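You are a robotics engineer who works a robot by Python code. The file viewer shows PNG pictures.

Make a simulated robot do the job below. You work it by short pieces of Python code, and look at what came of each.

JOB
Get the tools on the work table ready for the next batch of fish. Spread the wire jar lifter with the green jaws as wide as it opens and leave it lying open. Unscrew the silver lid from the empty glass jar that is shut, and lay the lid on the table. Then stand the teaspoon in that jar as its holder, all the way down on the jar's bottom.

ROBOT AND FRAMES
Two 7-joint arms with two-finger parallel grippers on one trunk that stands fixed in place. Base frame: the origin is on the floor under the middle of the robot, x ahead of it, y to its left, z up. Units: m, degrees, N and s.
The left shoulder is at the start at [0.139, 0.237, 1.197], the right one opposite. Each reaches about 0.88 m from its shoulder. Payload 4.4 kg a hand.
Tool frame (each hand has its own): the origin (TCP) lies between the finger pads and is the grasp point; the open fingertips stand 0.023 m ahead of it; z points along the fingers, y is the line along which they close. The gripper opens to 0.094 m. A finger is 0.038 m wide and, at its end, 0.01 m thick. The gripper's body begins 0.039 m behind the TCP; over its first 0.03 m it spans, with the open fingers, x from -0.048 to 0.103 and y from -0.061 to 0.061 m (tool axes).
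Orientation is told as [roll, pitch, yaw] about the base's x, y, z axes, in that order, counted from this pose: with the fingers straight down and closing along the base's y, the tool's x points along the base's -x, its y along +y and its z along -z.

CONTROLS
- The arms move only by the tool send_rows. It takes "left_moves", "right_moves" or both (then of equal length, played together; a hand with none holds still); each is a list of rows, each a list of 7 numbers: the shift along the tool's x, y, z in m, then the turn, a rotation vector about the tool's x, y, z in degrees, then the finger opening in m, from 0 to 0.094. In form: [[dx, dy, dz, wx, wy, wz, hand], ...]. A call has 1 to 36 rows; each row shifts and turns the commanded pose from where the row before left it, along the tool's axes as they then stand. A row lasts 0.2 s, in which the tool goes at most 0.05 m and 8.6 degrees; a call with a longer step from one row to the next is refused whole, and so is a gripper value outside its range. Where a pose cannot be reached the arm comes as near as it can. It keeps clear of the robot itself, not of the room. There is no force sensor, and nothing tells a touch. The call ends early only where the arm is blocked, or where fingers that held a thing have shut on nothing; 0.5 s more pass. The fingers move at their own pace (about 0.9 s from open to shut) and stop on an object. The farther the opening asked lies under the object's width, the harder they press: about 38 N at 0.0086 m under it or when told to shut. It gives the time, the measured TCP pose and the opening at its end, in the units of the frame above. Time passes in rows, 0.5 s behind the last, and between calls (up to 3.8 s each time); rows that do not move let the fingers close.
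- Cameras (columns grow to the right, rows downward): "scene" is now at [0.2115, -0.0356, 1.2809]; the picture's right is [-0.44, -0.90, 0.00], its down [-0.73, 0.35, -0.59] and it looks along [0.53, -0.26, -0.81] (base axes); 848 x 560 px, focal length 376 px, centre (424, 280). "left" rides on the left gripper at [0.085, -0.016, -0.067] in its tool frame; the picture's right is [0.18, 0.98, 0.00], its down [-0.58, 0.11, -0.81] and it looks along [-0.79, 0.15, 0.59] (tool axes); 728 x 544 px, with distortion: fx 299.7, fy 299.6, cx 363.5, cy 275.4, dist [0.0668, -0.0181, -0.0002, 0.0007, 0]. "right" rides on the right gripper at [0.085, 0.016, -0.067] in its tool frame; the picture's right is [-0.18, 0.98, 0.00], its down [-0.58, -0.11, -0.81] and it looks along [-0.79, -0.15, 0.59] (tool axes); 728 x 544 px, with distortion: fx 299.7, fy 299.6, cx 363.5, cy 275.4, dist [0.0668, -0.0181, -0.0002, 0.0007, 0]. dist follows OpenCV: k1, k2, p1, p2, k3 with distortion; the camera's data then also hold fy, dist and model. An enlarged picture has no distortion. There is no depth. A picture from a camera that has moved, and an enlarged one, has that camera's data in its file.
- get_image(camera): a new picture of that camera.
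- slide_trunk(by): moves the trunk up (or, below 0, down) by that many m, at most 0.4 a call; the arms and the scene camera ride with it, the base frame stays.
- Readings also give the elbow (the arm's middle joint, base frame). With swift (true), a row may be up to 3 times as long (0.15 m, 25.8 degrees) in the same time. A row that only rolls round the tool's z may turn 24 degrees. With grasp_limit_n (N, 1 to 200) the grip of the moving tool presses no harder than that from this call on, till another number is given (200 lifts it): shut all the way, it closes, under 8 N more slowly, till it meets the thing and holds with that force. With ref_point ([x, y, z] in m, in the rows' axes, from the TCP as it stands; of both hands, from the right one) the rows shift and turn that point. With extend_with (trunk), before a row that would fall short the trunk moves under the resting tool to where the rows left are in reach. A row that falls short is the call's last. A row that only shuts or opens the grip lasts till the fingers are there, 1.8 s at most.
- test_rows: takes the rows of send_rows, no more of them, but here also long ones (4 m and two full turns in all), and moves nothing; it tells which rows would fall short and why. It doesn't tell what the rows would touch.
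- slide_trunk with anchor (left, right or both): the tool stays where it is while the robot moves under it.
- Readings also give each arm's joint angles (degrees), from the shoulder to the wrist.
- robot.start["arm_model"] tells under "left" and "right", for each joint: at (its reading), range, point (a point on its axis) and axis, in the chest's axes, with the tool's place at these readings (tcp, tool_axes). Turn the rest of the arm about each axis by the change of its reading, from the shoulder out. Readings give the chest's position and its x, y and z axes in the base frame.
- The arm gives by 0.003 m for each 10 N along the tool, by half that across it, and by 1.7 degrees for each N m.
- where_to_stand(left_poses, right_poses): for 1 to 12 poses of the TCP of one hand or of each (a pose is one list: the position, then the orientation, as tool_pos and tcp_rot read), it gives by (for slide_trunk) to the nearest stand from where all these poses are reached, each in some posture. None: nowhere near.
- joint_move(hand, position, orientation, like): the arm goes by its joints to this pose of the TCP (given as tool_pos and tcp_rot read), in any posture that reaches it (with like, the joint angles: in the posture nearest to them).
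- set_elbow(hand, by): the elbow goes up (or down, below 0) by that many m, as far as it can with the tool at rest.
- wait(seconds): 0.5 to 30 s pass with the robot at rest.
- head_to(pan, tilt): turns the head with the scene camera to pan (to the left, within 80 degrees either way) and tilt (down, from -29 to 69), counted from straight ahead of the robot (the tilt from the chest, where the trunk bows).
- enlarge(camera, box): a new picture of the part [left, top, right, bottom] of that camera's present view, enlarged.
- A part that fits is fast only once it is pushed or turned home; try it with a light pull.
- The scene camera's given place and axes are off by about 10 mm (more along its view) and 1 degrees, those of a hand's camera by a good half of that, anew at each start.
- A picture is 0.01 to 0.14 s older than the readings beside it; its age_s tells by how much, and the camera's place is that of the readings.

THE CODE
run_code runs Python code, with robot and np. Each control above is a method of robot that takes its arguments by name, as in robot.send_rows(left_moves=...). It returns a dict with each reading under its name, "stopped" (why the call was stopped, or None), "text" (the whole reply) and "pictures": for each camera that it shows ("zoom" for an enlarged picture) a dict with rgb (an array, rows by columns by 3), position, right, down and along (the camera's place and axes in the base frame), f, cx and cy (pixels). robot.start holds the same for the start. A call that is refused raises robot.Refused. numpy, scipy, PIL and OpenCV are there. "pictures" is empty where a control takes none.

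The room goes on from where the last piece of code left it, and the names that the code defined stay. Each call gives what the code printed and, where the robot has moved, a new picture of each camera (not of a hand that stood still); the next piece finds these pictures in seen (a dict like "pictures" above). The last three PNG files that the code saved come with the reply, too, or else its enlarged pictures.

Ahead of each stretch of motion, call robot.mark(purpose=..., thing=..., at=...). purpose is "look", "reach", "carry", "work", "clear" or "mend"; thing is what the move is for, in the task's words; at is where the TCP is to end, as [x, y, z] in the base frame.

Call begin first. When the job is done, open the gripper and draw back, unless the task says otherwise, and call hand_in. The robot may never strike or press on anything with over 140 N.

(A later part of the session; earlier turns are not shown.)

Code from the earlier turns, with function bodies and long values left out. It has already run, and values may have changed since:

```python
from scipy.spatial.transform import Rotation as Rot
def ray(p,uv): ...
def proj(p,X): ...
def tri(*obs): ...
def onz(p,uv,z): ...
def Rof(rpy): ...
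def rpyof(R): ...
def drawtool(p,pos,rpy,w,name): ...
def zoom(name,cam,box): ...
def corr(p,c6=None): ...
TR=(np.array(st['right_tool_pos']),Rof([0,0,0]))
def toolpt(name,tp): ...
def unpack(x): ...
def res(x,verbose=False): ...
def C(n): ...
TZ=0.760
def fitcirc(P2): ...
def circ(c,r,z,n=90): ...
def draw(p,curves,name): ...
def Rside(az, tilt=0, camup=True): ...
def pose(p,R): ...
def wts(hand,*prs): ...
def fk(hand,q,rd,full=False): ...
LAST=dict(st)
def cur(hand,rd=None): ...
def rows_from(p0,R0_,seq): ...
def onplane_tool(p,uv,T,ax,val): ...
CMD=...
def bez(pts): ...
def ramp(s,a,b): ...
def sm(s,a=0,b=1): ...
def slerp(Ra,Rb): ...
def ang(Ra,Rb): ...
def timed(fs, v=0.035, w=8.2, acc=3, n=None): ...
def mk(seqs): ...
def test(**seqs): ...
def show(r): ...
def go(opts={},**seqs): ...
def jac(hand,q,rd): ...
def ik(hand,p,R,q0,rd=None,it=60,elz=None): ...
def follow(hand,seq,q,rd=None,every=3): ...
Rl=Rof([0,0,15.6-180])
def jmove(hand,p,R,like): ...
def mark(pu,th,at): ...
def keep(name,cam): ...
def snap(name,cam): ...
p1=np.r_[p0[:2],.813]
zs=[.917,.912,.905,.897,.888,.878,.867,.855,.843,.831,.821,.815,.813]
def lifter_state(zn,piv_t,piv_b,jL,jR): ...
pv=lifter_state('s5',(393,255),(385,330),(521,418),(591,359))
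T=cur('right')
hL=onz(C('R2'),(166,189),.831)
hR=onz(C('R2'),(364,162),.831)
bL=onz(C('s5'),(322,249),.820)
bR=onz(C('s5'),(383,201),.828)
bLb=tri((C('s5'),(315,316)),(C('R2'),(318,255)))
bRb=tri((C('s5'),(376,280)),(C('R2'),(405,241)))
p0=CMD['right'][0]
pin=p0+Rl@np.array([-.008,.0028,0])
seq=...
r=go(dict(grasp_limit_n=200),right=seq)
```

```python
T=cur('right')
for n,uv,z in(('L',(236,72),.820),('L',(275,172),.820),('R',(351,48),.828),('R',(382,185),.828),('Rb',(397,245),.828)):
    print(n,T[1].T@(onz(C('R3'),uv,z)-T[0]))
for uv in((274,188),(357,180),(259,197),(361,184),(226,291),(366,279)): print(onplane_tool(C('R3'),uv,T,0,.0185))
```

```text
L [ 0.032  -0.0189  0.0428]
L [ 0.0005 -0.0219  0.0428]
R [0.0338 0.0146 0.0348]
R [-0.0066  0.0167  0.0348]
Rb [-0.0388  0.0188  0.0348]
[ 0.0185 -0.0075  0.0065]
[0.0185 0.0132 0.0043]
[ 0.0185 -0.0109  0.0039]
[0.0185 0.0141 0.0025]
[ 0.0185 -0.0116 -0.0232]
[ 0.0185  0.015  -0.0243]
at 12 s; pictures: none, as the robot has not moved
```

```python
p0=CMD['right'][0]
pin=p0+Rl@np.array([0,-.0025,0])
seq=[(np.r_[p0[:2]+(pin-p0)[:2]*k,z],Rl,0.) for k,z in((.6,.860),(1,.853),(1,.844),(1,.834),(1,.825),(1,.819),(1,.816))]
r=go(right=seq)
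zoom('s6','scene',[370,170,560,340]);
```

```text
stopped None t 14.0
left [ 0.5248 -0.0696  1.1121] [-0.1, -0.1, 0.0] w 0.0942 err mm [0. 0. 0.] deg [-0.1 -0.1 -0. ] q [101.4, 31.0, -62.0, 102.8, -86.6, 100.5, -86.7] elbow [0.5135, 0.273, 1.2096]
right [ 0.6218 -0.2608  0.8154] [0.0, 0.0, -164.2] w 0.0 err mm [ 0.9  0.4 -0.6] deg [0.  0.  0.2] q [57.3, 56.6, -55.8, 95.6, -112.5, 81.4, 32.4] elbow [0.372, -0.4949, 1.0413]
["right joints allow a turn about the tool's z of: [170.0, -210.0]", 'trunk travel left (down, up): [-0.191, 0.198]', 'chest position: [0.0934, 0.0006, 1.183]', 'head pan, tilt: [-25.8, 54.2]']
at 14 s; pictures: scene, right, 125_zoom.png
```

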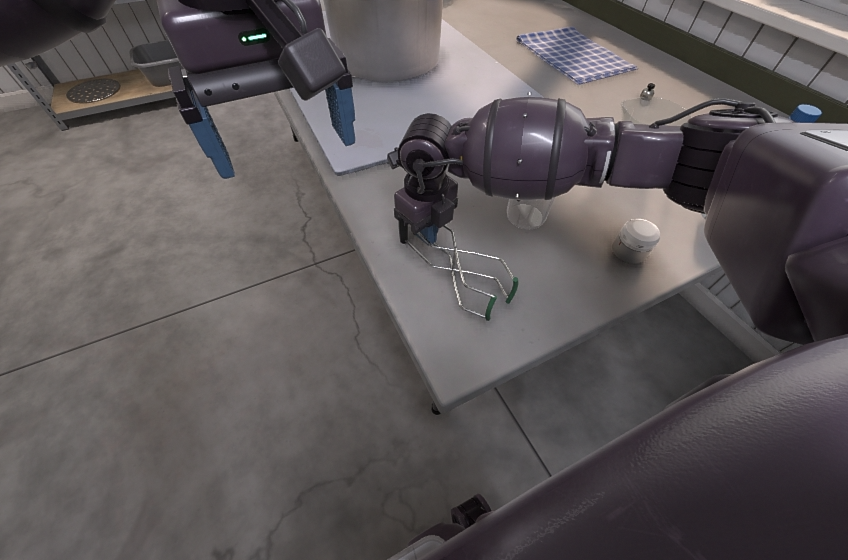

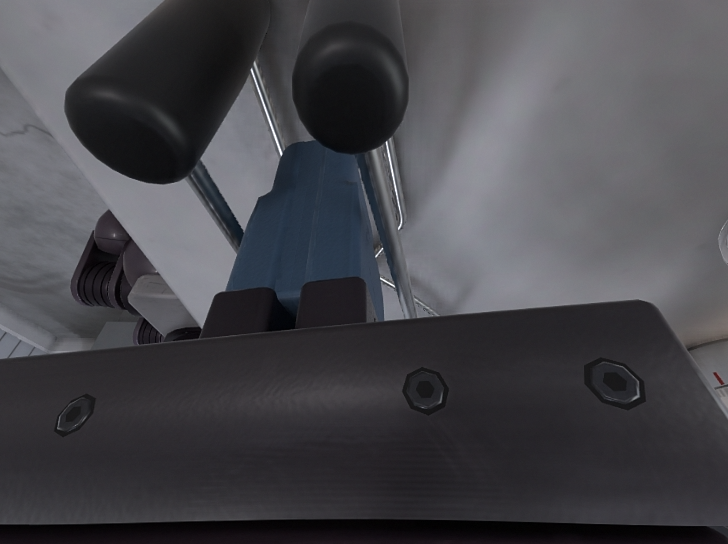

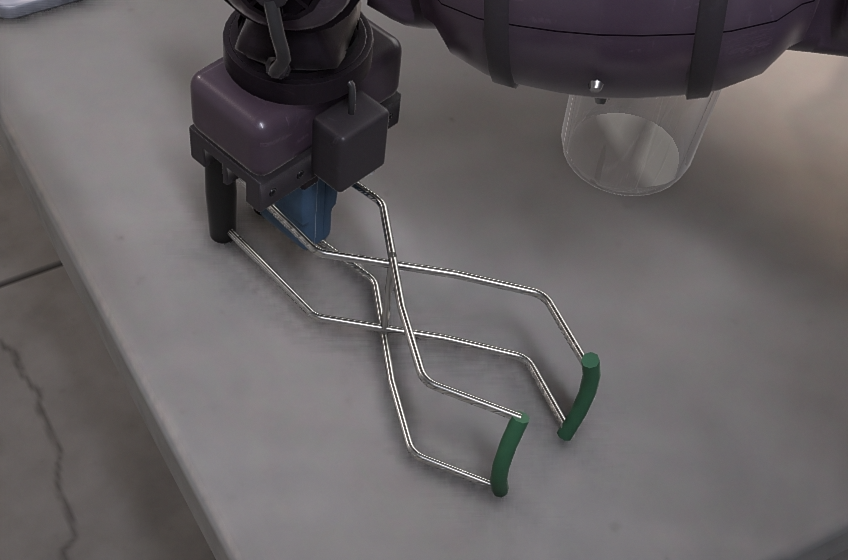

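```python
p1=CMD['right'][0]
mark('work','spread the wire jar lifter',p1)
r=go(dict(grasp_limit_n=15),right=[(p1,Rl,w) for w in(.013,.02,.027,.034,.04)])
zoom('s7','scene',[370,170,560,340]);
```

```text
stopped None t 15.7
left [ 0.5248 -0.0696  1.1121] [-0.1, -0.1, 0.0] w 0.0942 err mm [0. 0. 0.] deg [-0.1 -0.1 -0. ] q [101.4, 31.0, -62.0, 102.8, -86.6, 100.5, -86.7] elbow [0.5135, 0.273, 1.2096]
right [ 0.6217 -0.2606  0.8155] [0.0, 0.0, -164.2] w 0.04 err mm [ 0.8  0.6 -0.5] deg [0.  0.  0.2] q [57.3, 56.6, -55.8, 95.7, -112.5, 81.4, 32.4] elbow [0.372, -0.4949, 1.0413]
["right joints allow a turn about the tool's z of: [170.0, -210.0]", 'trunk travel left (down, up): [-0.191, 0.198]', 'chest position: [0.0935, 0.0006, 1.183]', 'head pan, tilt: [-25.8, 54.2]']
at 16 s; pictures: scene, right, 128_zoom.png
```

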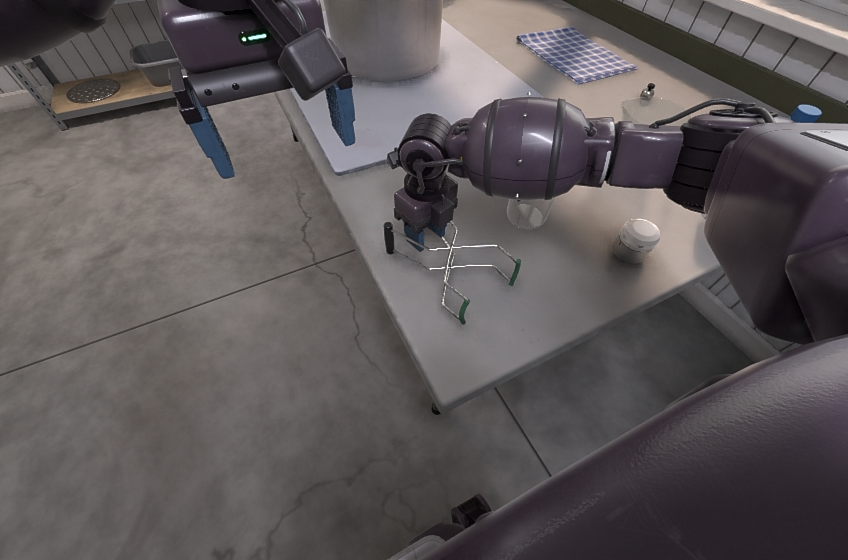

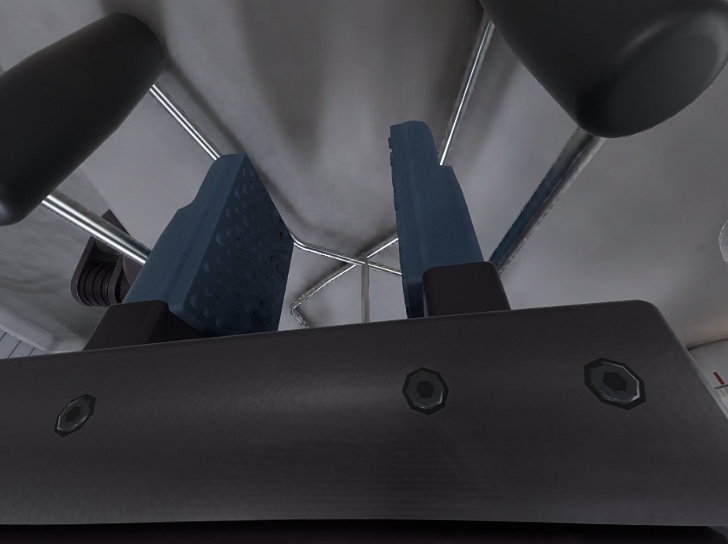

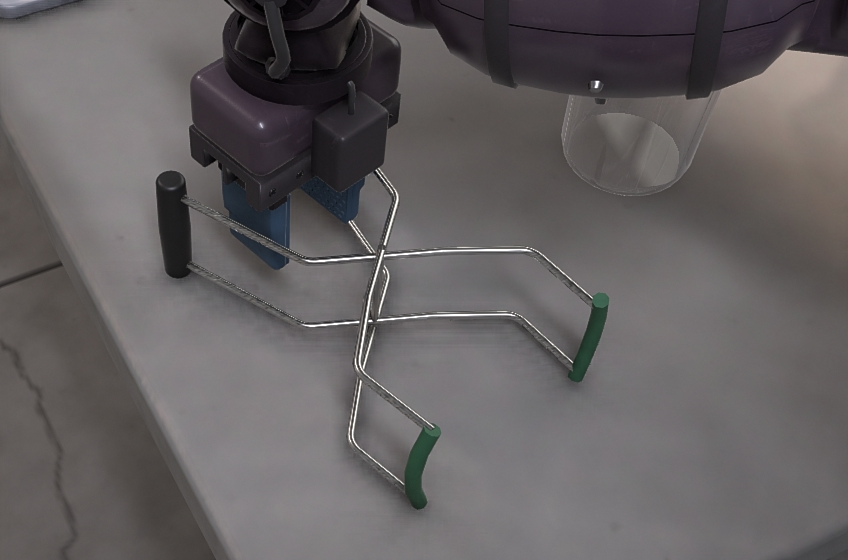

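```python
lifter_state('s7',(382,249),(368,323),(431,431),(600,300));print(onz(C('s7'),(171,181),.831))
r=go(right=[(p1,Rl,w) for w in(.045,.05,.054)])
zoom('s8','scene',[370,170,560,340]);
```

```text
pivot [ 0.5593 -0.2756] jaws [ 0.4535 -0.2431] [ 0.4827 -0.355 ] gap 0.11560113001971614 radii 0.11072562333562884 0.11030973246291577 angle 63.06685293468183 axis 14.465551625708757
[ 0.644 -0.2    0.831]
stopped None t 16.9
left [ 0.5248 -0.0696  1.112 ] [-0.1, -0.1, 0.0] w 0.0942 err mm [ 0.   0.  -0.1] deg [-0.1 -0.1 -0. ] q [101.4, 31.0, -62.0, 102.8, -86.6, 100.5, -86.7] elbow [0.5135, 0.273, 1.2096]
right [ 0.6217 -0.2606  0.8155] [0.1, -0.1, -164.4] w 0.0543 err mm [ 0.8  0.6 -0.5] deg [-0.1  0.1  0. ] q [57.3, 56.6, -55.8, 95.7, -112.5, 81.5, 32.5] elbow [0.372, -0.4949, 1.0413]
["right joints allow a turn about the tool's z of: [170.0, -210.0]", 'trunk travel left (down, up): [-0.191, 0.198]', 'chest position: [0.0934, 0.0006, 1.183]', 'head pan, tilt: [-25.8, 54.2]']
at 17 s; pictures: scene, right, 131_zoom.png
```

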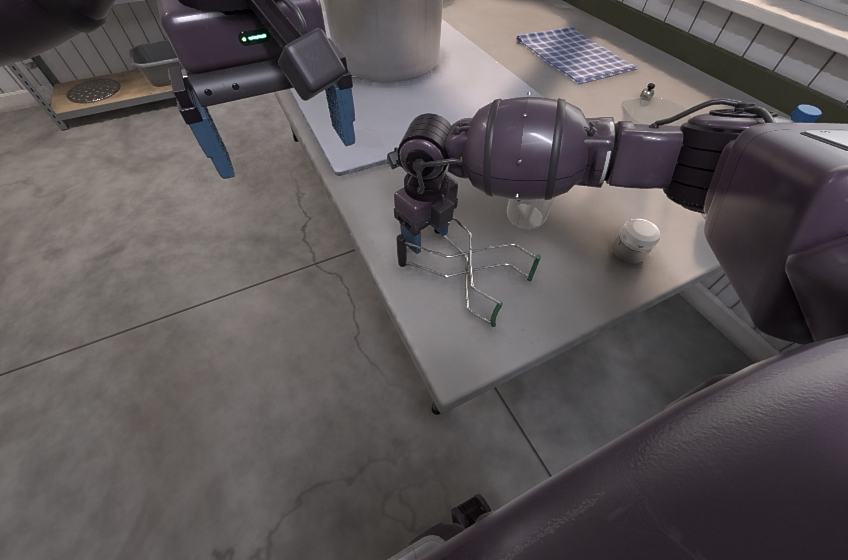

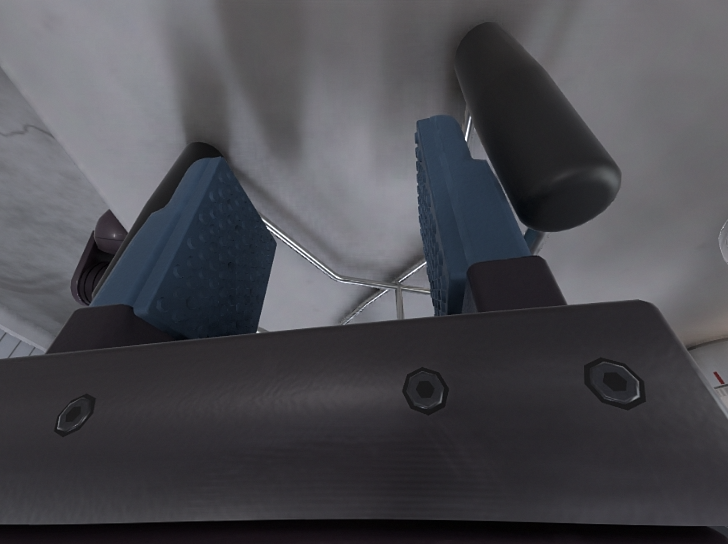

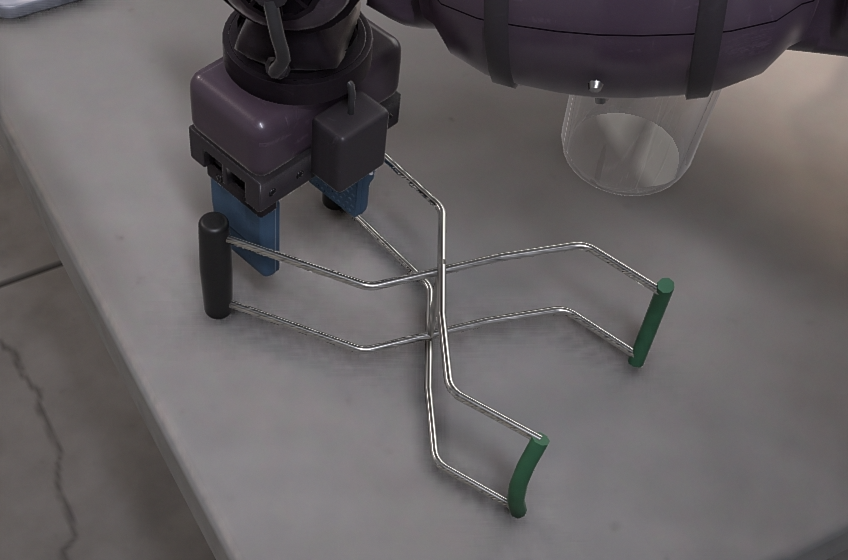

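```python
keep('R4','right')
lifter_state('s8',(442,263),(429,337),(539,440),(666,285))
T=cur('right')
hL=onz(C('s8'),(213,221),.831);hR=onz(C('R4'),(567,200),.831)
print(hL,hR,np.linalg.norm(hL-hR),T[1].T@(hL-T[0]),T[1].T@(hR-T[0]))
```

```text
pivot [ 0.5374 -0.2989] jaws [ 0.4282 -0.2837] [ 0.4763 -0.3894] gap 0.11621721116619835 radii 0.1103182730038871 0.1092011437123736 angle 63.92970535620477 axis 24.001259638730634
[ 0.6091 -0.2077  0.831 ] [ 0.6544 -0.3024  0.831 ] 0.1049182203247033 [ 0.002  -0.0543 -0.0156] [ 0.0202  0.049  -0.0154]
at 17 s; pictures: none, as the robot has not moved
```

```python
M=(hL+hR)[:2]/2;a2=np.radians(24.8)
p2=np.r_[M+.006*np.array([np.cos(a2),np.sin(a2)]),.816];Rl2=Rof([0,0,24.8-180])
sl=slerp(Rl,Rl2)
mark('work','spread the wire jar lifter to its stop',p2)
seq=[(p1+(p2-p1)*k,sl(k),.054) for k in(.15,.45,.8,1)]+[(p2,Rl2,w) for w in(.059,.063,.067)]
r=go(right=seq)
zoom('s9','scene',[370,170,560,340]);
```

```text
stopped None t 18.8
left [ 0.5249 -0.0696  1.1121] [-0.1, -0.1, 0.0] w 0.0942 err mm [0.1 0.  0. ] deg [-0.1 -0.1 -0. ] q [101.4, 31.0, -62.0, 102.8, -86.6, 100.5, -86.7] elbow [0.5135, 0.273, 1.2096]
right [ 0.6373 -0.2513  0.8153] [0.1, -0.3, -155.3] w 0.0633 err mm [ 0.1  1.2 -0.7] deg [-0.2  0.2 -0.1] q [59.7, 54.7, -57.1, 92.3, -111.8, 81.4, 22.6] elbow [0.386, -0.4825, 1.0432]
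["right joints allow a turn about the tool's z of: [180.0, -200.0]", 'trunk travel left (down, up): [-0.191, 0.198]', 'chest position: [0.0935, 0.0006, 1.1829]', 'head pan, tilt: [-25.8, 54.2]']
at 19 s; pictures: scene, right, 134_zoom.png
```

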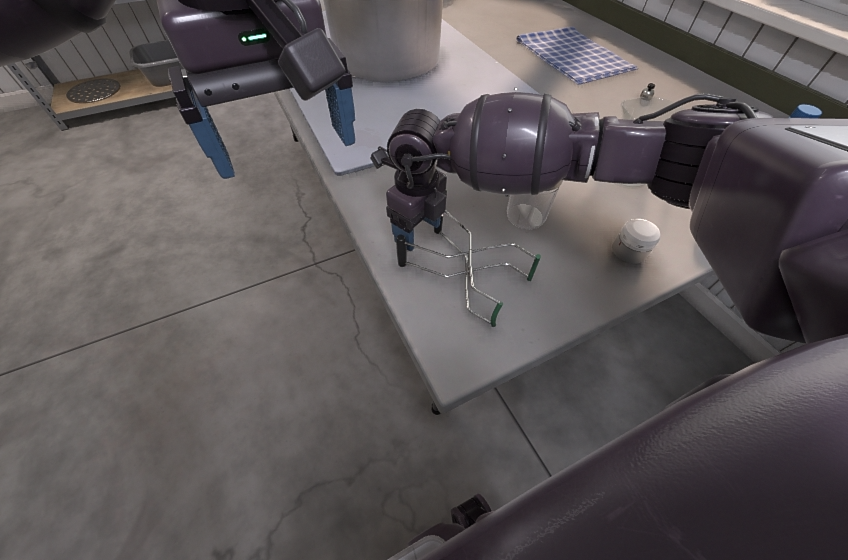

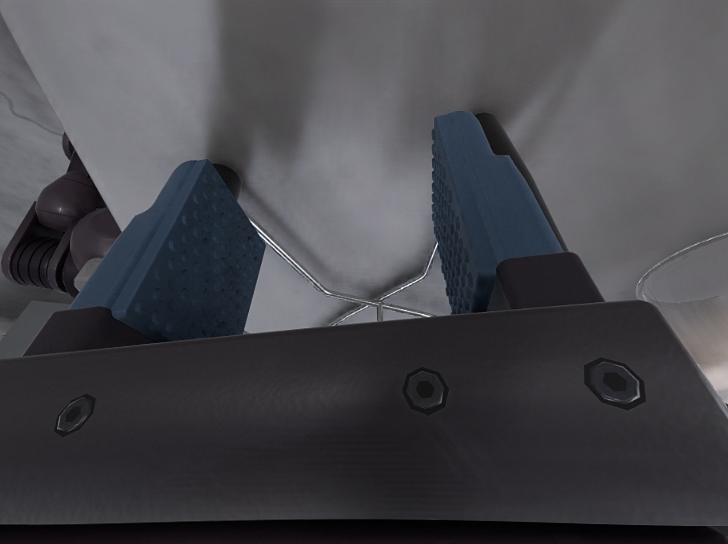

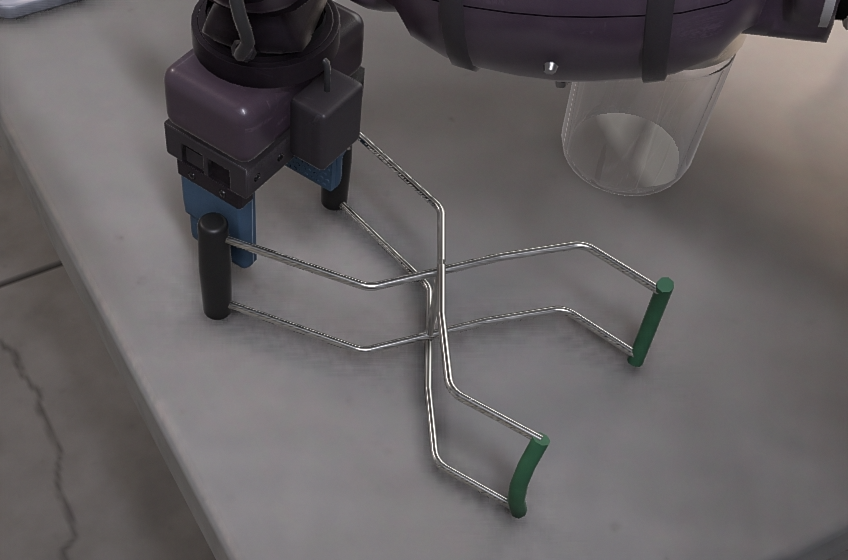

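```python
keep('R5','right')
g=robot.get_image(camera='right');print(g['text'])
T=cur('right')
zoom('r7','right',[150,90,520,340])
for n,a,b in(('R4',(222,157),(417,121)),('R5',(207,159),(434,116)),('R',(160,167),(498,104))):
    A=onplane_tool(C(n),a,T if n=='R5' else (TR if n=='R' else (np.array([0.6217,-0.2606,0.8155]),Rl)),2,.023)
    B_=onplane_tool(C(n),b,T if n=='R5' else (TR if n=='R' else (np.array([0.6217,-0.2606,0.8155]),Rl)),2,.023)
    print(n,A,B_,B_[1]-A[1])
```

```text
taken
R4 [ 0.0181 -0.0258  0.023 ] [0.0181 0.0288 0.023 ] 0.054566851041377276
R5 [ 0.0179 -0.0304  0.023 ] [0.0181 0.0341 0.023 ] 0.06449910978862508
R [ 0.0185 -0.0475  0.023 ] [0.0186 0.0477 0.023 ] 0.09521847686652073
at 19 s; pictures: 137_zoom.png
```

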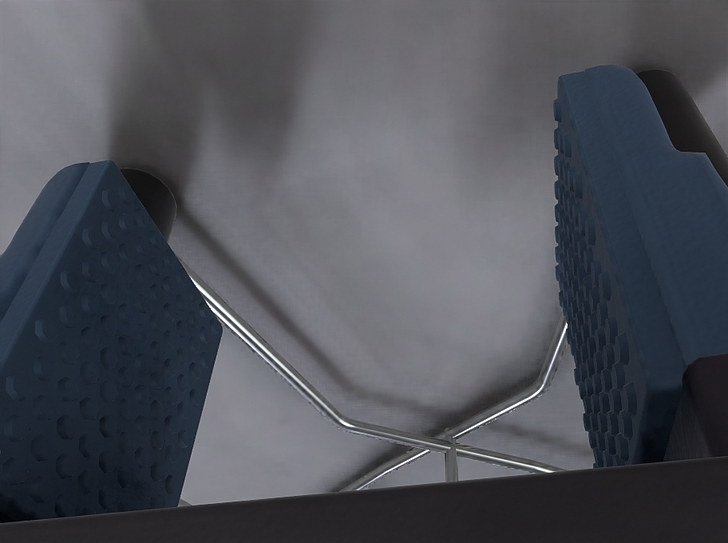

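```python
r=go(right=[(p2,Rl2,.071),(p2,Rl2,.071)])
zoom('s10','scene',[370,170,560,340]);
```

```text
stopped None t 24.2
left [ 0.5248 -0.0696  1.112 ] [-0.1, -0.1, 0.0] w 0.0942 err mm [ 0.   0.  -0.1] deg [-0.1 -0.1 -0. ] q [101.4, 31.0, -62.0, 102.8, -86.6, 100.5, -86.7] elbow [0.5135, 0.273, 1.2096]
right [ 0.6373 -0.2515  0.8154] [-0.3, 0.1, -155.3] w 0.0647 err mm [ 0.1  1.  -0.6] deg [ 0.3  0.  -0.1] q [59.6, 54.8, -57.0, 92.4, -111.8, 81.1, 22.5] elbow [0.3858, -0.4791, 1.0459]
["right joints allow a turn about the tool's z of: [180.0, -200.0]", 'trunk travel left (down, up): [-0.191, 0.198]', 'chest position: [0.0935, 0.0006, 1.1829]', 'head pan, tilt: [-25.8, 54.2]']
at 24 s; pictures: scene, 139_zoom.png
```

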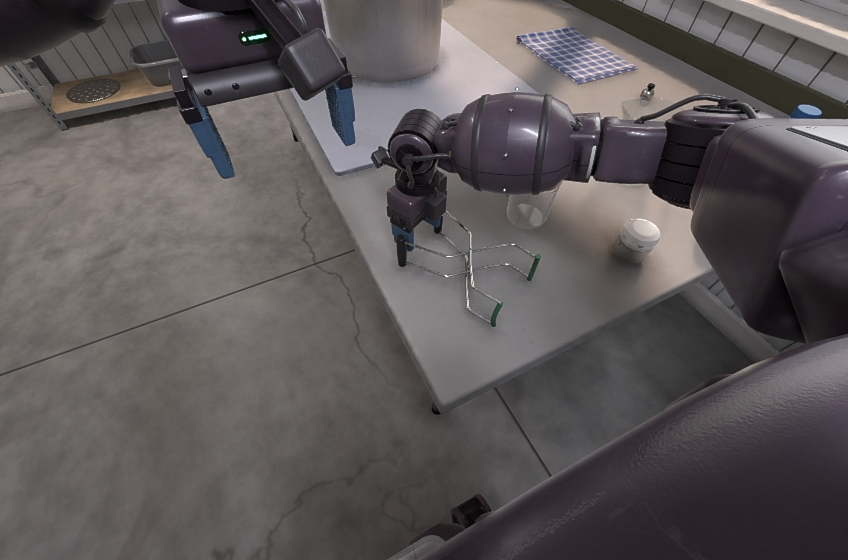

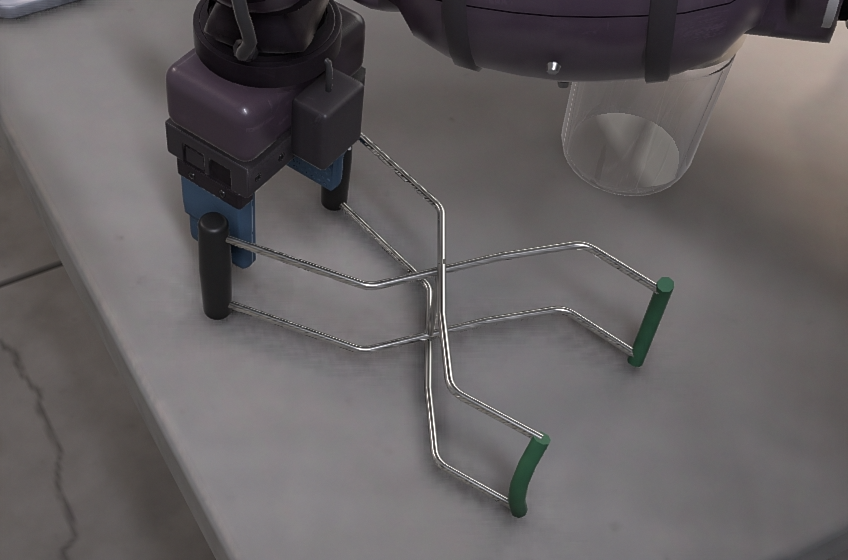

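```python
JAR=np.array([.6114,-.4798]);JR=.0405
def boxpts(lo,hi,n=5):
    g=np.stack(np.meshgrid(*[np.linspace(a,b,n) for a,b in zip(lo,hi)],indexing='ij'),-1).reshape(-1,3)
    return g[((g==np.array(lo))|(g==np.array(hi))).any(1)]
def handpts(hand,w):
    sy=1 if hand=='right' else -1
    L=[boxpts((-.019,w/2,0),(.019,w/2+.0105,.023)),boxpts((-.019,-w/2-.0105,0),(.019,-w/2,.023)),
       boxpts((-.02,w/2,-.055),(.02,w/2+.015,0)),boxpts((-.02,-w/2-.015,-.055),(.02,-w/2,0)),
       boxpts((-.027,-.047,-.1),(.027,.047,-.039),7),boxpts((-.049,-.016,-.095),(-.027,.016,-.056)),
       boxpts((.075,sy*.018-.016,-.095),(.112,sy*.018+.016,-.057)),boxpts((-.03,-.03,-.135),(.03,.03,-.1))]
    return np.vstack(L)
def armsph(hand,q,rd):
    P_,R,pts,axs=fk(hand,q,rd,True);W=pts[5];u=pts[4]-W;u/=np.linalg.norm(u)
    S=[(W+axs[5]*d,.036) for d in(-.025,0,.025)]+[(W+u*d,r) for d,r in((.06,.04),(.105,.066),(.13,.066),(.2,.04),(.26,.045))]+[(pts[3],.075)]
    return S
def segd(X,a,b):
    a=np.array(a);b=np.array(b);t=np.clip((X-a)@(b-a)/((b-a)@(b-a)),0,1);return np.linalg.norm(X-a-t[:,None]*(b-a),axis=1)
def prism(d2,X,top):
    dz=X[:,2]-top;return np.where((d2>0)&(dz>0),np.hypot(d2,dz),np.maximum(d2,dz))
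LF=[[onz(C('s10'),uv,z)[:2] for uv,z in pl] for pl in([((213,221),.831),((371,286),.82),((586,245),.823),((666,285),.828)],[((441,206),.828),((450,390),.826),((539,440),.828)])]
LF[1].insert(0,hR[:2]);print(LF)
OBS={'table':lambda X:prism(np.maximum(.351-X[:,0],X[:,1]+.15),X,TZ),
 'lifter':lambda X:prism(np.min([segd(X[:,:2],pl[i],pl[i+1]) for pl in LF for i in range(3)],0)-.008,X,.833),
 'jar':lambda X:prism(np.linalg.norm(X[:,:2]-JAR,axis=1)-.042,X,.879),
 'timer':lambda X:prism(np.linalg.norm(X[:,:2]-[.456,-.603],axis=1)-.036,X,.818),
 'jug':lambda X:prism(np.linalg.norm(X[:,:2]-[.624,-.765],axis=1)-.08,X,.93),
 'vinegar':lambda X:prism(np.linalg.norm(X[:,:2]-[.45,-.85],axis=1)-.04,X,1.02),
 'board':lambda X:prism(np.maximum(.885-X[:,0],X[:,1]+.175),X,.774)}
def clear(hand,seq,qs=None,rd=None,skip=()):
    out={}
    for i,(p,R,w) in enumerate(seq):
        X=handpts(hand,w)@R.T+p
        for n,f in OBS.items():
            if n in skip: continue
            d=f(X).min()
            if d<out.get(n,(9,))[0]: out[n]=(round(float(d),4),i)
            if qs is not None:
                S=armsph(hand,qs[i],rd or LAST);d=(f(np.array([s[0] for s in S]))-[s[1] for s in S]).min()
                if d<out.get(n+'/arm',(9,))[0]: out[n+'/arm']=(round(float(d),4),i)
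    print({k:v for k,v in out.items() if v[0]<.08})
def follow(hand,seq,q=None,rd=None,every=4):
    rd=rd or LAST;q=np.array(rd[hand+'_joint angles'] if q is None else q,float);qs=[]
    for i,(p,R,w) in enumerate(seq):
        for _ in range(12):
            P_,Rt,Jm,pts=jac(hand,q,rd);e=np.r_[p-P_,Rot.from_matrix(R@Rt.T).as_rotvec()]
            q=q+np.degrees(Jm.T@np.linalg.solve(Jm@Jm.T+1e-5*np.eye(6),e))*.5
        qs.append(q)
        if every and(i%every==0 or i==len(seq)-1): print(i,np.round(q),'elbow',pts[3])
    return qs
Rg=Rside(2);HG=.057;DG=.014
pg=np.r_[JAR,TZ+HG]-DG*Rg[:,2];ppre=pg-.06*Rg[:,2]+[0,0,.004]
B=bez([p2,p2+[0,0,.17],p2+[0,-.05,.17],[.54,-.485,.98],ppre+[-.01,0,.07],ppre]);sl=slerp(Rl2,Rg)
seqA,=timed([lambda s:(B(s),sl(sm(s,.08,.85)),.052+.042*ramp(s,.3,.5))])
seqB=[(ppre+(pg-ppre)*k,Rg,.094) for k in(.15,.4,.7,.9,1)]
test(right=seqA+seqB)
qs=follow('right',seqA+seqB);clear('right',(seqA+seqB)[3:],qs[3:]);clear('right',seqA[:3])
print(np.array([s[0] for s in seqA]))
```

```text
[[array([ 0.6091, -0.2078]), array([ 0.5448, -0.2636]), array([ 0.5185, -0.3729]), array([ 0.4764, -0.3895])], [array([ 0.6544, -0.3024]), array([ 0.5701, -0.3179]), array([ 0.4701, -0.2632]), array([ 0.4282, -0.2837])]]
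test {'right': 23} every row is in reach
0 [  60.   56.  -57.   94. -111.   82.   23.] elbow [ 0.3858 -0.4848  1.0484]
4 [  60.   69.  -48.  108. -108.   81.   28.] elbow [ 0.3503 -0.5392  1.1102]
8 [  36.   87.  -36.  123. -135.   47.   47.] elbow [ 0.2305 -0.6033  1.157 ]
12 [  -4.   70.   -5.  121. -192.   25.   76.] elbow [ 0.095  -0.5952  1.0454]
16 [  -5.   32.   11.  103. -216.   -6.   70.] elbow [ 0.0318 -0.4464  0.8719]
20 [   1.   31.   10.   96. -217.   -7.   69.] elbow [ 0.0759 -0.4416  0.8604]
22 [   4.   31.    9.   93. -217.   -7.   69.] elbow [ 0.0938 -0.442   0.8589]
{'table': (0.008, 19), 'table/arm': (-0.0024, 19), 'lifter': (0.0238, 12), 'lifter/arm': (0.0527, 19), 'jar': (0.0051, 19), 'timer': (0.027, 13), 'timer/arm': (0.0412, 19)}
{'table': (0.0446, 0), 'lifter': (-0.0007, 0)}
[[ 0.6372 -0.2526  0.8276]
 [ 0.6371 -0.2536  0.8509]
 [ 0.6363 -0.2582  0.8855]
 [ 0.6335 -0.2694  0.9183]
 [ 0.6272 -0.2889  0.9428]
 [ 0.62   -0.3082  0.9546]
 [ 0.6123 -0.3272  0.9604]
 [ 0.6042 -0.346   0.9625]
 [ 0.5957 -0.3646  0.9619]
 [ 0.5869 -0.3832  0.959 ]
 [ 0.5778 -0.4015  0.9537]
 [ 0.5685 -0.4197  0.9458]
 [ 0.5589 -0.4379  0.9346]
 [ 0.5487 -0.4562  0.9175]
 [ 0.5391 -0.4731  0.8894]
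 [ 0.5352 -0.4811  0.8558]
 [ 0.5361 -0.4823  0.8326]
 [ 0.5374 -0.4824  0.821 ]]
at 26 s; pictures: scene
```

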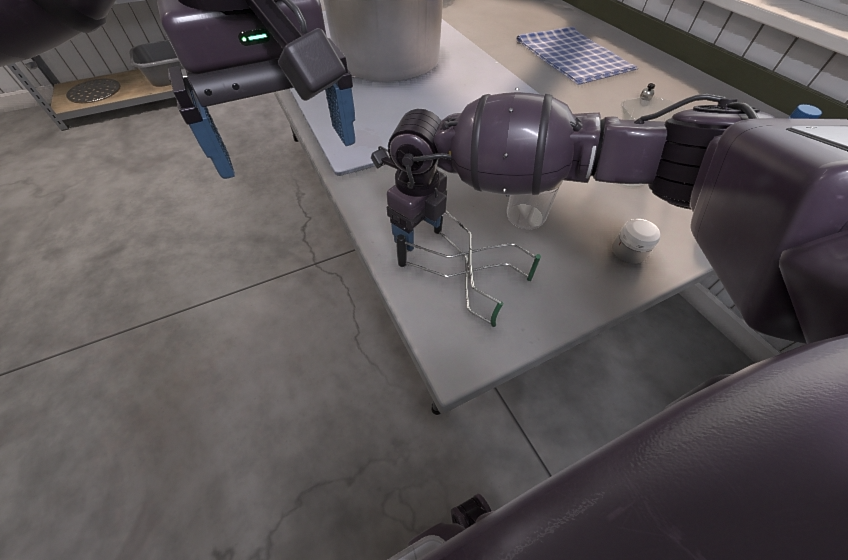

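```python
for q0 in([10,50,-20,93,-130,25,30.],[10,50,-20,93,50,-25,-150.]):
  for ez in(.88,.92,.96,1.0,1.04):
    q,e,el=ik('right',pg,Rg,np.array(q0),elz=ez);print(ez,np.round(q),round(e,3),el,'j6axis',fk('right',q,LAST,True)[3][5]);clear('right',[(pg,Rg,.094)],[q])
# two-hand test
MJ=np.array([.56,-.19,.885]) # jar bottom at the meeting place
Rm=Rside(35);pm=MJ+[0,0,HG]-DG*Rm[:,2];pl=MJ+[0,0,.126]
L0=CMD['left']
rs=[(p2+[0,0,.12],Rl2,.09),(np.array([.55,-.46,.95]),Rg,.09),(pm,Rm,.08)]+[(pm,Rm,.08)]*9
ls=[L0,L0,(np.array([.55,-.1,1.11]),Rof([0,0,-70]),.094),(pl+[0,0,.06],Rof([0,0,-70]),.094),(pl,Rof([0,0,-70]),.094)]+[(pl,Rof([0,0,-70+47*k]),.084) for k in range(1,8)]
test(right=rs,left=ls)
follow('left',ls,every=2);
```

```text
0.88 [   3.   38.    3.   93. -152.   -6.    9.] 0.0 [ 0.0944 -0.4726  0.88  ] j6axis [-0.0345  0.9868 -0.158 ]
{'table': (0.008, 0), 'table/arm': (0.0053, 0), 'lifter': (0.0432, 0), 'lifter/arm': (0.039, 0), 'jar': (0.0051, 0), 'timer': (0.0481, 0), 'timer/arm': (0.0225, 0)}
0.92 [   4.   48.   -8.   93. -106.  -15.  -28.] 0.0 [ 0.1055 -0.5175  0.9199] j6axis [-0.0309  0.8837  0.467 ]
{'table': (0.008, 0), 'table/arm': (0.0092, 0), 'lifter': (0.0432, 0), 'lifter/arm': (0.0412, 0), 'jar': (0.0051, 0), 'timer': (0.0481, 0), 'timer/arm': (0.025, 0)}
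0.96 [  6.  57. -19.  94. -93. -25. -32.] 0.0 [ 0.1259 -0.5503  0.96  ] j6axis [-0.0295  0.8432  0.5367]
{'table': (0.008, 0), 'table/arm': (0.0075, 0), 'lifter': (0.0432, 0), 'lifter/arm': (0.0421, 0), 'jar': (0.0051, 0), 'timer': (0.0481, 0), 'timer/arm': (0.026, 0)}
1.0 [ 11.  65. -32.  94. -85. -35. -32.] 0.0 [ 0.1538 -0.5733  1.    ] j6axis [-0.0296  0.847   0.5307]
{'table': (0.008, 0), 'table/arm': (0.0077, 0), 'lifter': (0.0432, 0), 'lifter/arm': (0.042, 0), 'jar': (0.0051, 0), 'timer': (0.0481, 0), 'timer/arm': (0.0259, 0)}
1.04 [ 20.  72. -48.  94. -78. -45. -30.] 0.0 [ 0.1893 -0.5867  1.0399] j6axis [-0.0303  0.8672  0.497 ]
{'table': (0.008, 0), 'table/arm': (0.0085, 0), 'lifter': (0.0432, 0), 'lifter/arm': (0.0416, 0), 'jar': (0.0051, 0), 'timer': (0.0481, 0), 'timer/arm': (0.0254, 0)}
0.88 [   3.   38.    3.   93.   28.    6. -171.] 0.0 [ 0.0944 -0.4726  0.88  ] j6axis [ 0.0345 -0.9867  0.1591]
{'table': (0.008, 0), 'table/arm': (0.0054, 0), 'lifter': (0.0432, 0), 'lifter/arm': (0.0391, 0), 'jar': (0.0051, 0), 'timer': (0.0481, 0), 'timer/arm': (0.0225, 0)}
0.92 [   3.   38.    3.   93.   30.    7. -172.] 0.017 [ 0.0945 -0.4736  0.8808] j6axis [ 0.0353 -0.9896  0.1392]
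{'table': (0.008, 0), 'table/arm': (0.0056, 0), 'lifter': (0.0432, 0), 'lifter/arm': (0.0392, 0), 'jar': (0.0051, 0), 'timer': (0.0481, 0), 'timer/arm': (0.0222, 0)}
0.96 [   3.   38.    2.   93.   30.    7. -172.] 0.035 [ 0.0946 -0.474   0.8811] j6axis [ 0.0362 -0.9896  0.1391]
{'table': (0.008, 0), 'table/arm': (0.0058, 0), 'lifter': (0.0432, 0), 'lifter/arm': (0.0393, 0), 'jar': (0.0051, 0), 'timer': (0.0481, 0), 'timer/arm': (0.022, 0)}
1.0 [   3.   38.    2.   93.   30.    7. -172.] 0.052 [ 0.0946 -0.4744  0.8814] j6axis [ 0.037  -0.9896  0.1391]
{'table': (0.008, 0), 'table/arm': (0.0059, 0), 'lifter': (0.0432, 0), 'lifter/arm': (0.0395, 0), 'jar': (0.0051, 0), 'timer': (0.0481, 0), 'timer/arm': (0.0219, 0)}
1.04 [   3.   38.    2.   93.   30.    7. -172.] 0.07 [ 0.0947 -0.4748  0.8817] j6axis [ 0.0378 -0.9896  0.139 ]
{'table': (0.008, 0), 'table/arm': (0.006, 0), 'lifter': (0.0432, 0), 'lifter/arm': (0.0397, 0), 'jar': (0.0051, 0), 'timer': (0.0481, 0), 'timer/arm': (0.0217, 0)}
test {'right': 12, 'left': 12} every row is in reach
0 [101.  31. -62. 103. -87. 101. -87.] elbow [0.5138 0.2712 1.209 ]
2 [ 102.   26.  -62.   94.  -89.  101. -160.] elbow [0.5154 0.239  1.2059]
4 [ 100.   12.  -70.   78.  -97.   93. -164.] elbow [0.5037 0.1522 1.1598]
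6 [  98.   10.  -66.   78. -100.   96.  -71.] elbow [0.5014 0.1508 1.1434]
8 [  94.    9.  -61.   78. -106.  100.   22.] elbow [0.496  0.1469 1.1192]
10 [  89.    5.  -53.   78. -114.  107.  114.] elbow [0.4843 0.1371 1.0848]
11 [  85.    2.  -48.   77. -120.  111.  159.] elbow [0.474  0.128  1.0636]
at 28 s; pictures: scene
```

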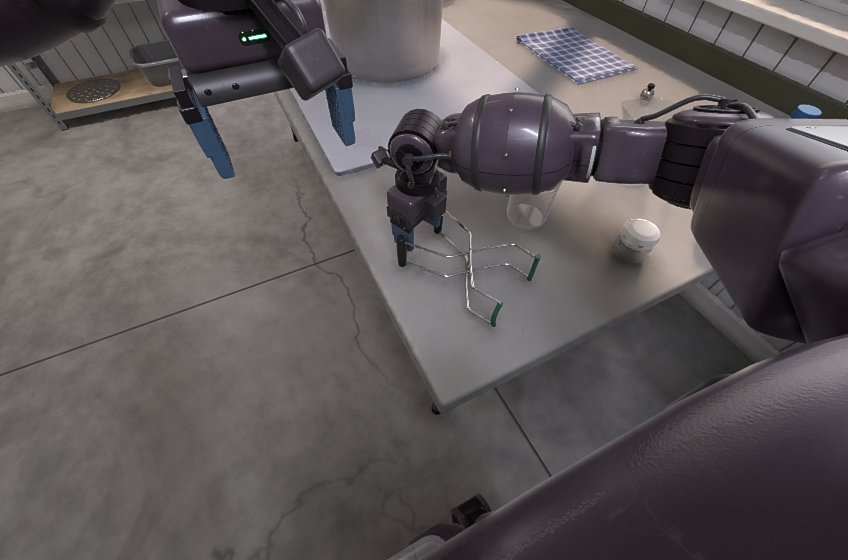

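```python
rd1=dict(LAST);P_,R_,pts,axs=fk('right',[63.8, 61.2, -51.4, 101.4, -104.7, 90.2, 34.7],rd1,True)
for d in(-.06,-.05,-.04,0,.04,.05,.06): print(d,proj(C('s4'),pts[5]+d*axs[5]))
u=pts[4]-pts[5];u/=np.linalg.norm(u)
for uv in((452,6),(395,326),(655,25),(565,350),(530,8),(480,345),(472,353),(552,0)):
    o,d=ray(C('s4'),uv);n=np.cross(d,u);n/=np.linalg.norm(n);t=np.linalg.lstsq(np.c_[u,-d],o-pts[5],rcond=None)[0]
    print(uv,'radius',round(abs((o-pts[5])@n),4),'along',round(t[0],3))
pup=p2+[0,0,.085];qup=follow('right',[(pup,Rl2,.094)])[0]
for ph in(np.array([.525,-.483,.885]),np.array([.515,-.483,.87])):
    qh,e,el=ik('right',ph,Rg,np.array([5,62,-22,105,-90,-25,-30.]),elz=1.01);print(np.round(qh),e,el)
    qs=[qup+(qh-qup)*s for s in np.linspace(0,1,21)]
    sq=[(*fk('right',q,LAST),.094) for q in qs];clear('right',sq,qs);print(np.array([s[0] for s in sq[::2]]))
```

```text
-0.06 [[238.1165  94.3588]]
-0.05 [[233.6892 103.113 ]]
-0.04 [[229.1511 112.0862]]
0 [[209.804  150.3412]]
0.04 [[188.3063 192.8488]]
0.05 [[182.5532 204.2245]]
0.06 [[176.6357 215.9253]]
(452, 6) radius 0.0601 along 0.094
(395, 326) radius 0.0606 along 0.095
(655, 25) radius 0.0605 along 0.172
(565, 350) radius 0.0605 along 0.171
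(530, 8) radius 0.0619 along 0.123
(480, 345) radius 0.0634 along 0.134
(472, 353) radius 0.0672 along 0.131
(552, 0) radius 0.0651 along 0.131
0 [  64.   59.  -53.   99. -106.   88.   25.] elbow [ 0.3905 -0.4961  1.0822]
[-10.  62.  -7. 111. -80. -25. -43.] 1.0745043385155877e-05 [ 0.0509 -0.5745  1.01  ]
{'table': (0.034, 8), 'table/arm': (0.0718, 20), 'lifter': (-0.008, 11), 'lifter/arm': (0.0339, 14), 'jar': (-0.0194, 18), 'jar/arm': (0.046, 11), 'timer': (0.0521, 20), 'timer/arm': (0.0704, 19)}
[[ 0.6372 -0.2525  0.901 ]
 [ 0.6281 -0.2405  0.8743]
 [ 0.6207 -0.2338  0.8568]
 [ 0.6151 -0.2346  0.8471]
 [ 0.611  -0.2446  0.8435]
 [ 0.6069 -0.2646  0.8442]
 [ 0.6012 -0.2944  0.8481]
 [ 0.5917 -0.3332  0.8541]
 [ 0.5767 -0.3791  0.8622]
 [ 0.5547 -0.43    0.8723]
 [ 0.525  -0.483   0.885 ]]
[-11.  62.  -9. 110. -84. -27. -39.] 6.913914117247171e-06 [ 0.0471 -0.5737  1.01  ]
{'table': (0.0244, 9), 'table/arm': (0.0581, 20), 'lifter': (-0.008, 10), 'lifter/arm': (0.0252, 13), 'jar': (-0.015, 17), 'jar/arm': (0.0449, 11), 'timer': (0.038, 20), 'timer/arm': (0.0682, 18)}
[[ 0.6372 -0.2525  0.901 ]
 [ 0.6286 -0.2416  0.8722]
 [ 0.6212 -0.2359  0.8524]
 [ 0.6153 -0.2375  0.8404]
 [ 0.6104 -0.248   0.8344]
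 [ 0.6052 -0.2681  0.833 ]
 [ 0.5981 -0.2979  0.8351]
 [ 0.587  -0.3362  0.8398]
 [ 0.5702 -0.3814  0.847 ]
 [ 0.5464 -0.4313  0.8569]
 [ 0.515  -0.483   0.87  ]]
at 28 s; pictures: none, as the robot has not moved
```

```python
for pup in(p2+[0,0,.10],p2+[-.01,-.01,.125]):
  qup=follow('right',[(pup,Rl2,.094)],every=0)[0]
  for ph in(np.array([.52,-.483,.93]),np.array([.52,-.483,.95]),np.array([.5,-.483,.93])):
    qh,e,el=ik('right',ph,Rg,np.array([-5,62,-12,115,-80,-25,-40.]),elz=ph[2]+.115);print(pup,ph,np.round(qh),round(e,4),el)
    qs=[qup+(qh-qup)*s for s in np.linspace(0,1,31)]
    sq=[(*fk('right',q,LAST),.094) for q in qs];clear('right',sq,qs);print(min(s[0][2] for s in sq))
```

```text
[ 0.6372 -0.2525  0.916 ] [ 0.52  -0.483  0.93 ] [-14.  67.  -2. 117. -69. -26. -50.] 0.0 [ 0.0465 -0.5893  1.045 ]
{'table': (0.0584, 11), 'lifter': (-0.0036, 16), 'lifter/arm': (0.0622, 20), 'jar': (-0.0021, 25), 'jar/arm': (0.0605, 16)}
0.8686539330011788
[ 0.6372 -0.2525  0.916 ] [ 0.52  -0.483  0.95 ] [-15.  70.  -0. 119. -65. -28. -51.] 0.0 [ 0.049  -0.5968  1.065 ]
{'table': (0.0643, 10), 'lifter': (0.0029, 15), 'lifter/arm': (0.0751, 19), 'jar': (0.0114, 24), 'jar/arm': (0.0661, 16)}
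0.8744161839867524
[ 0.6372 -0.2525  0.916 ] [ 0.5   -0.483  0.93 ] [-18.  66.   1. 119. -72. -26. -49.] 0.0 [ 0.025  -0.5847  1.045 ]
{'table': (0.0539, 11), 'lifter': (-0.0053, 16), 'lifter/arm': (0.0582, 19), 'jar': (0.0009, 26), 'jar/arm': (0.064, 16)}
0.864586473873709
[ 0.6272 -0.2625  0.941 ] [ 0.52  -0.483  0.93 ] [-14.  67.  -2. 117. -69. -26. -50.] 0.0 [ 0.0465 -0.5893  1.045 ]
{'table': (0.0766, 11), 'lifter': (0.0097, 15), 'lifter/arm': (0.0713, 21), 'jar': (0.0028, 25), 'jar/arm': (0.0689, 17)}
0.886912384976843
[ 0.6272 -0.2625  0.941 ] [ 0.52  -0.483  0.95 ] [-15.  70.  -0. 119. -65. -28. -51.] 0.0 [ 0.049  -0.5968  1.065 ]
{'lifter': (0.0174, 14), 'jar': (0.0181, 24), 'jar/arm': (0.0762, 17)}
0.8935151541772035
[ 0.6272 -0.2625  0.941 ] [ 0.5   -0.483  0.93 ] [-18.  66.   1. 119. -72. -26. -49.] 0.0 [ 0.025  -0.5847  1.045 ]
{'table': (0.0719, 12), 'lifter': (0.0055, 16), 'lifter/arm': (0.0679, 20), 'jar': (0.0051, 26), 'jar/arm': (0.0724, 16)}
0.8824980233242412
at 28 s; pictures: none, as the robot has not moved
```

```python
ph=np.array([.532,-.4825,.865])
B=bez([p2,p2+[0,0,.15],p2+[0,-.04,.14],[.53,-.46,.96],ph+[-.01,0,.06],ph])
def pathA(a0,a1,t0,t1,bump=0):
    return timed([lambda s:(B(s),Rside(24.8+(2-24.8)*sm(s,a0,a1)+bump*np.sin(np.pi*ramp(s,.1,1)),90*(1-sm(s,t0,t1))),.055+.039*ramp(s,.2,.35))])[0]
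for prm in((.5,1,.08,.85),(.65,1,.08,.8),(.7,1,.08,.8,6),(.6,1,.08,.8,10)):
    s_=pathA(*prm);s2=[(ppre,Rg,.094),(pg,Rg,.094)]
    print(prm);test(right=s_+s2);qs=follow('right',s_+s2,every=5);clear('right',s_[3:],qs[3:])
```

```text
(0.5, 1, 0.08, 0.85)
test {'right': 20} every row is in reach
0 [  60.   56.  -57.   94. -111.   82.   23.] elbow [ 0.3857 -0.4846  1.0481]
5 [  53.   74.  -44.  113. -110.   68.   25.] elbow [ 0.3111 -0.5648  1.1141]
10 [  10.   87.  -19.  120. -143.   17.   42.] elbow [ 0.1633 -0.6153  1.1422]
15 [  -9.   43.   10.  112. -168.   -0.   32.] elbow [ 0.0222 -0.5024  0.9206]
19 [   4.   36.    5.   93. -172.   -6.   28.] elbow [ 0.0937 -0.4634  0.8732]
{'table': (0.056, 14), 'table/arm': (0.0566, 14), 'lifter': (0.0277, 14), 'jar': (0.022, 11), 'timer': (0.0369, 14), 'timer/arm': (0.0718, 14)}
(0.65, 1, 0.08, 0.8)
test {'right': 20} every row is in reach
0 [  60.   56.  -57.   94. -111.   82.   23.] elbow [ 0.3858 -0.4847  1.0483]
5 [  52.   75.  -44.  114. -112.   66.   26.] elbow [ 0.3071 -0.5668  1.1132]
10 [   8.   84.  -16.  120. -146.   15.   42.] elbow [ 0.1565 -0.6136  1.1225]
15 [  -9.   46.    9.  111. -162.   -3.   28.] elbow [ 0.0244 -0.5154  0.9335]
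19 [   4.   36.    4.   93. -167.   -6.   23.] elbow [ 0.0938 -0.4657  0.8749]
{'table': (0.056, 14), 'table/arm': (0.0587, 14), 'lifter': (0.0277, 14), 'jar': (0.0181, 11), 'timer': (0.0369, 14), 'timer/arm': (0.0701, 14)}
(0.7, 1, 0.08, 0.8, 6)
test {'right': 21} every row is in reach
0 [  60.   56.  -57.   94. -111.   82.   23.] elbow [ 0.3857 -0.4847  1.0482]
5 [  52.   74.  -44.  113. -110.   66.   20.] elbow [ 0.3098 -0.5653  1.1129]
10 [  14.   89.  -24.  118. -127.    9.   25.] elbow [ 0.1737 -0.6148  1.1523]
15 [ -10.   63.   -1.  109. -132.  -16.    9.] elbow [ 0.0512 -0.5767  1.0143]
20 [   3.   39.    1.   93. -137.   -8.   -4.] elbow [ 0.0955 -0.4813  0.8869]
{'table': (0.056, 15), 'table/arm': (0.0669, 15), 'lifter': (0.0277, 15), 'jar': (0.015, 12), 'timer': (0.0369, 15), 'timer/arm': (0.0626, 15)}
(0.6, 1, 0.08, 0.8, 10)
test {'right': 21} every row is in reach
0 [  60.   56.  -57.   94. -111.   82.   23.] elbow [ 0.3857 -0.4847  1.0482]
5 [  52.   74.  -44.  112. -108.   66.   17.] elbow [ 0.3101 -0.5652  1.1131]
10 [  25.   94.  -38.  117. -100.    2.    0.] elbow [ 0.1922 -0.6127  1.1875]
15 [ 19.  94. -55. 111. -88. -50. -14.] elbow [ 0.1744 -0.6156  1.1739]
20 [ 25.  75. -56.  95. -76. -49. -28.] elbow [ 0.2066 -0.5892  1.0566]
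{'table': (0.056, 15), 'table/arm': (0.0563, 15), 'lifter': (0.0277, 15), 'jar': (0.0155, 12), 'timer': (0.0369, 15), 'timer/arm': (0.0607, 15)}
at 31 s; pictures: scene
```

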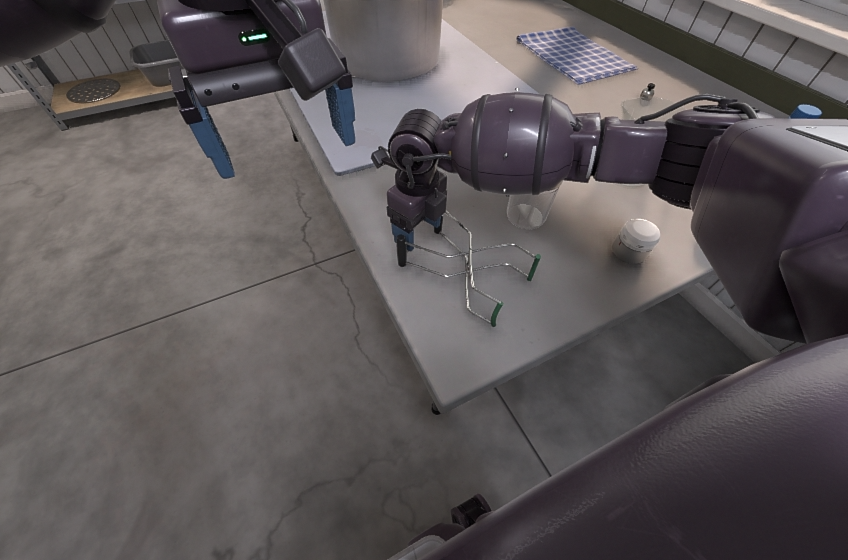

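```python
ph=np.array([.525,-.4828,.862])
B=bez([p2,p2+[0,0,.15],p2+[-.005,-.04,.145],[.51,-.46,.965],ph+[-.015,0,.06],ph])
s_=[(p2,Rl2,.055)]+pathA(.6,1,.08,.8,8)
t=test(right=s_);qs=follow('right',s_,every=5);clear('right',s_[4:],qs[4:]);print([(round(s[0][2],3),round(s[2],3)) for s in s_[:7]])
if t.startswith('every'):
    mark('reach','glass jar (after drawing out of the lifter)',pg)
    r=go(dict(grasp_limit_n=200),right=s_)
```

```text
test {'right': 20} every row is in reach
0 [  60.   55.  -57.   93. -112.   81.   22.] elbow [ 0.3851 -0.4823  1.043 ]
5 [  57.   70.  -47.  109. -108.   76.   21.] elbow [ 0.3397 -0.545   1.1041]
10 [  24.   91.  -32.  120. -116.   19.   18.] elbow [ 0.1968 -0.6118  1.1699]
15 [ -11.   74.   -6.  111. -126.  -22.   10.] elbow [ 0.0754 -0.6035  1.075 ]
19 [  -9.   39.    8.  108. -126.   -3.  -14.] elbow [ 0.0187 -0.4847  0.9052]
{'table': (0.053, 15), 'table/arm': (0.06, 15), 'lifter': (0.0268, 15), 'jar': (0.0231, 12), 'timer': (0.033, 15), 'timer/arm': (0.0644, 15)}
[(np.float64(0.816), 0.055), (np.float64(0.827), 0.055), (np.float64(0.849), 0.055), (np.float64(0.882), 0.055), (np.float64(0.913), 0.055), (np.float64(0.929), 0.069), (np.float64(0.939), 0.083)]
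stopped None t 38.1
left [ 0.5246 -0.0696  1.1124] [-0.1, -0.1, 0.0] w 0.0942 err mm [-0.2  0.   0.3] deg [-0.1 -0.1 -0. ] q [101.5, 31.0, -62.0, 102.8, -86.6, 100.6, -86.6] elbow [0.5135, 0.273, 1.2096]
right [ 0.5244 -0.4834  0.8627] [-178.2, 89.8, 4.0] w 0.0938 err mm [-0.6 -0.6  0.7] deg [ 0.  -0.2  0.2] q [-8.9, 40.3, 7.6, 108.2, -120.1, -4.3, -18.9] elbow [0.0141, -0.4889, 0.9088]
["right joints allow a turn about the tool's z of: [210.0, -190.0]", 'trunk travel left (down, up): [-0.191, 0.198]', 'chest position: [0.0935, 0.0005, 1.1827]', 'head pan, tilt: [-25.8, 54.2]']
at 38 s; pictures: scene, right
```

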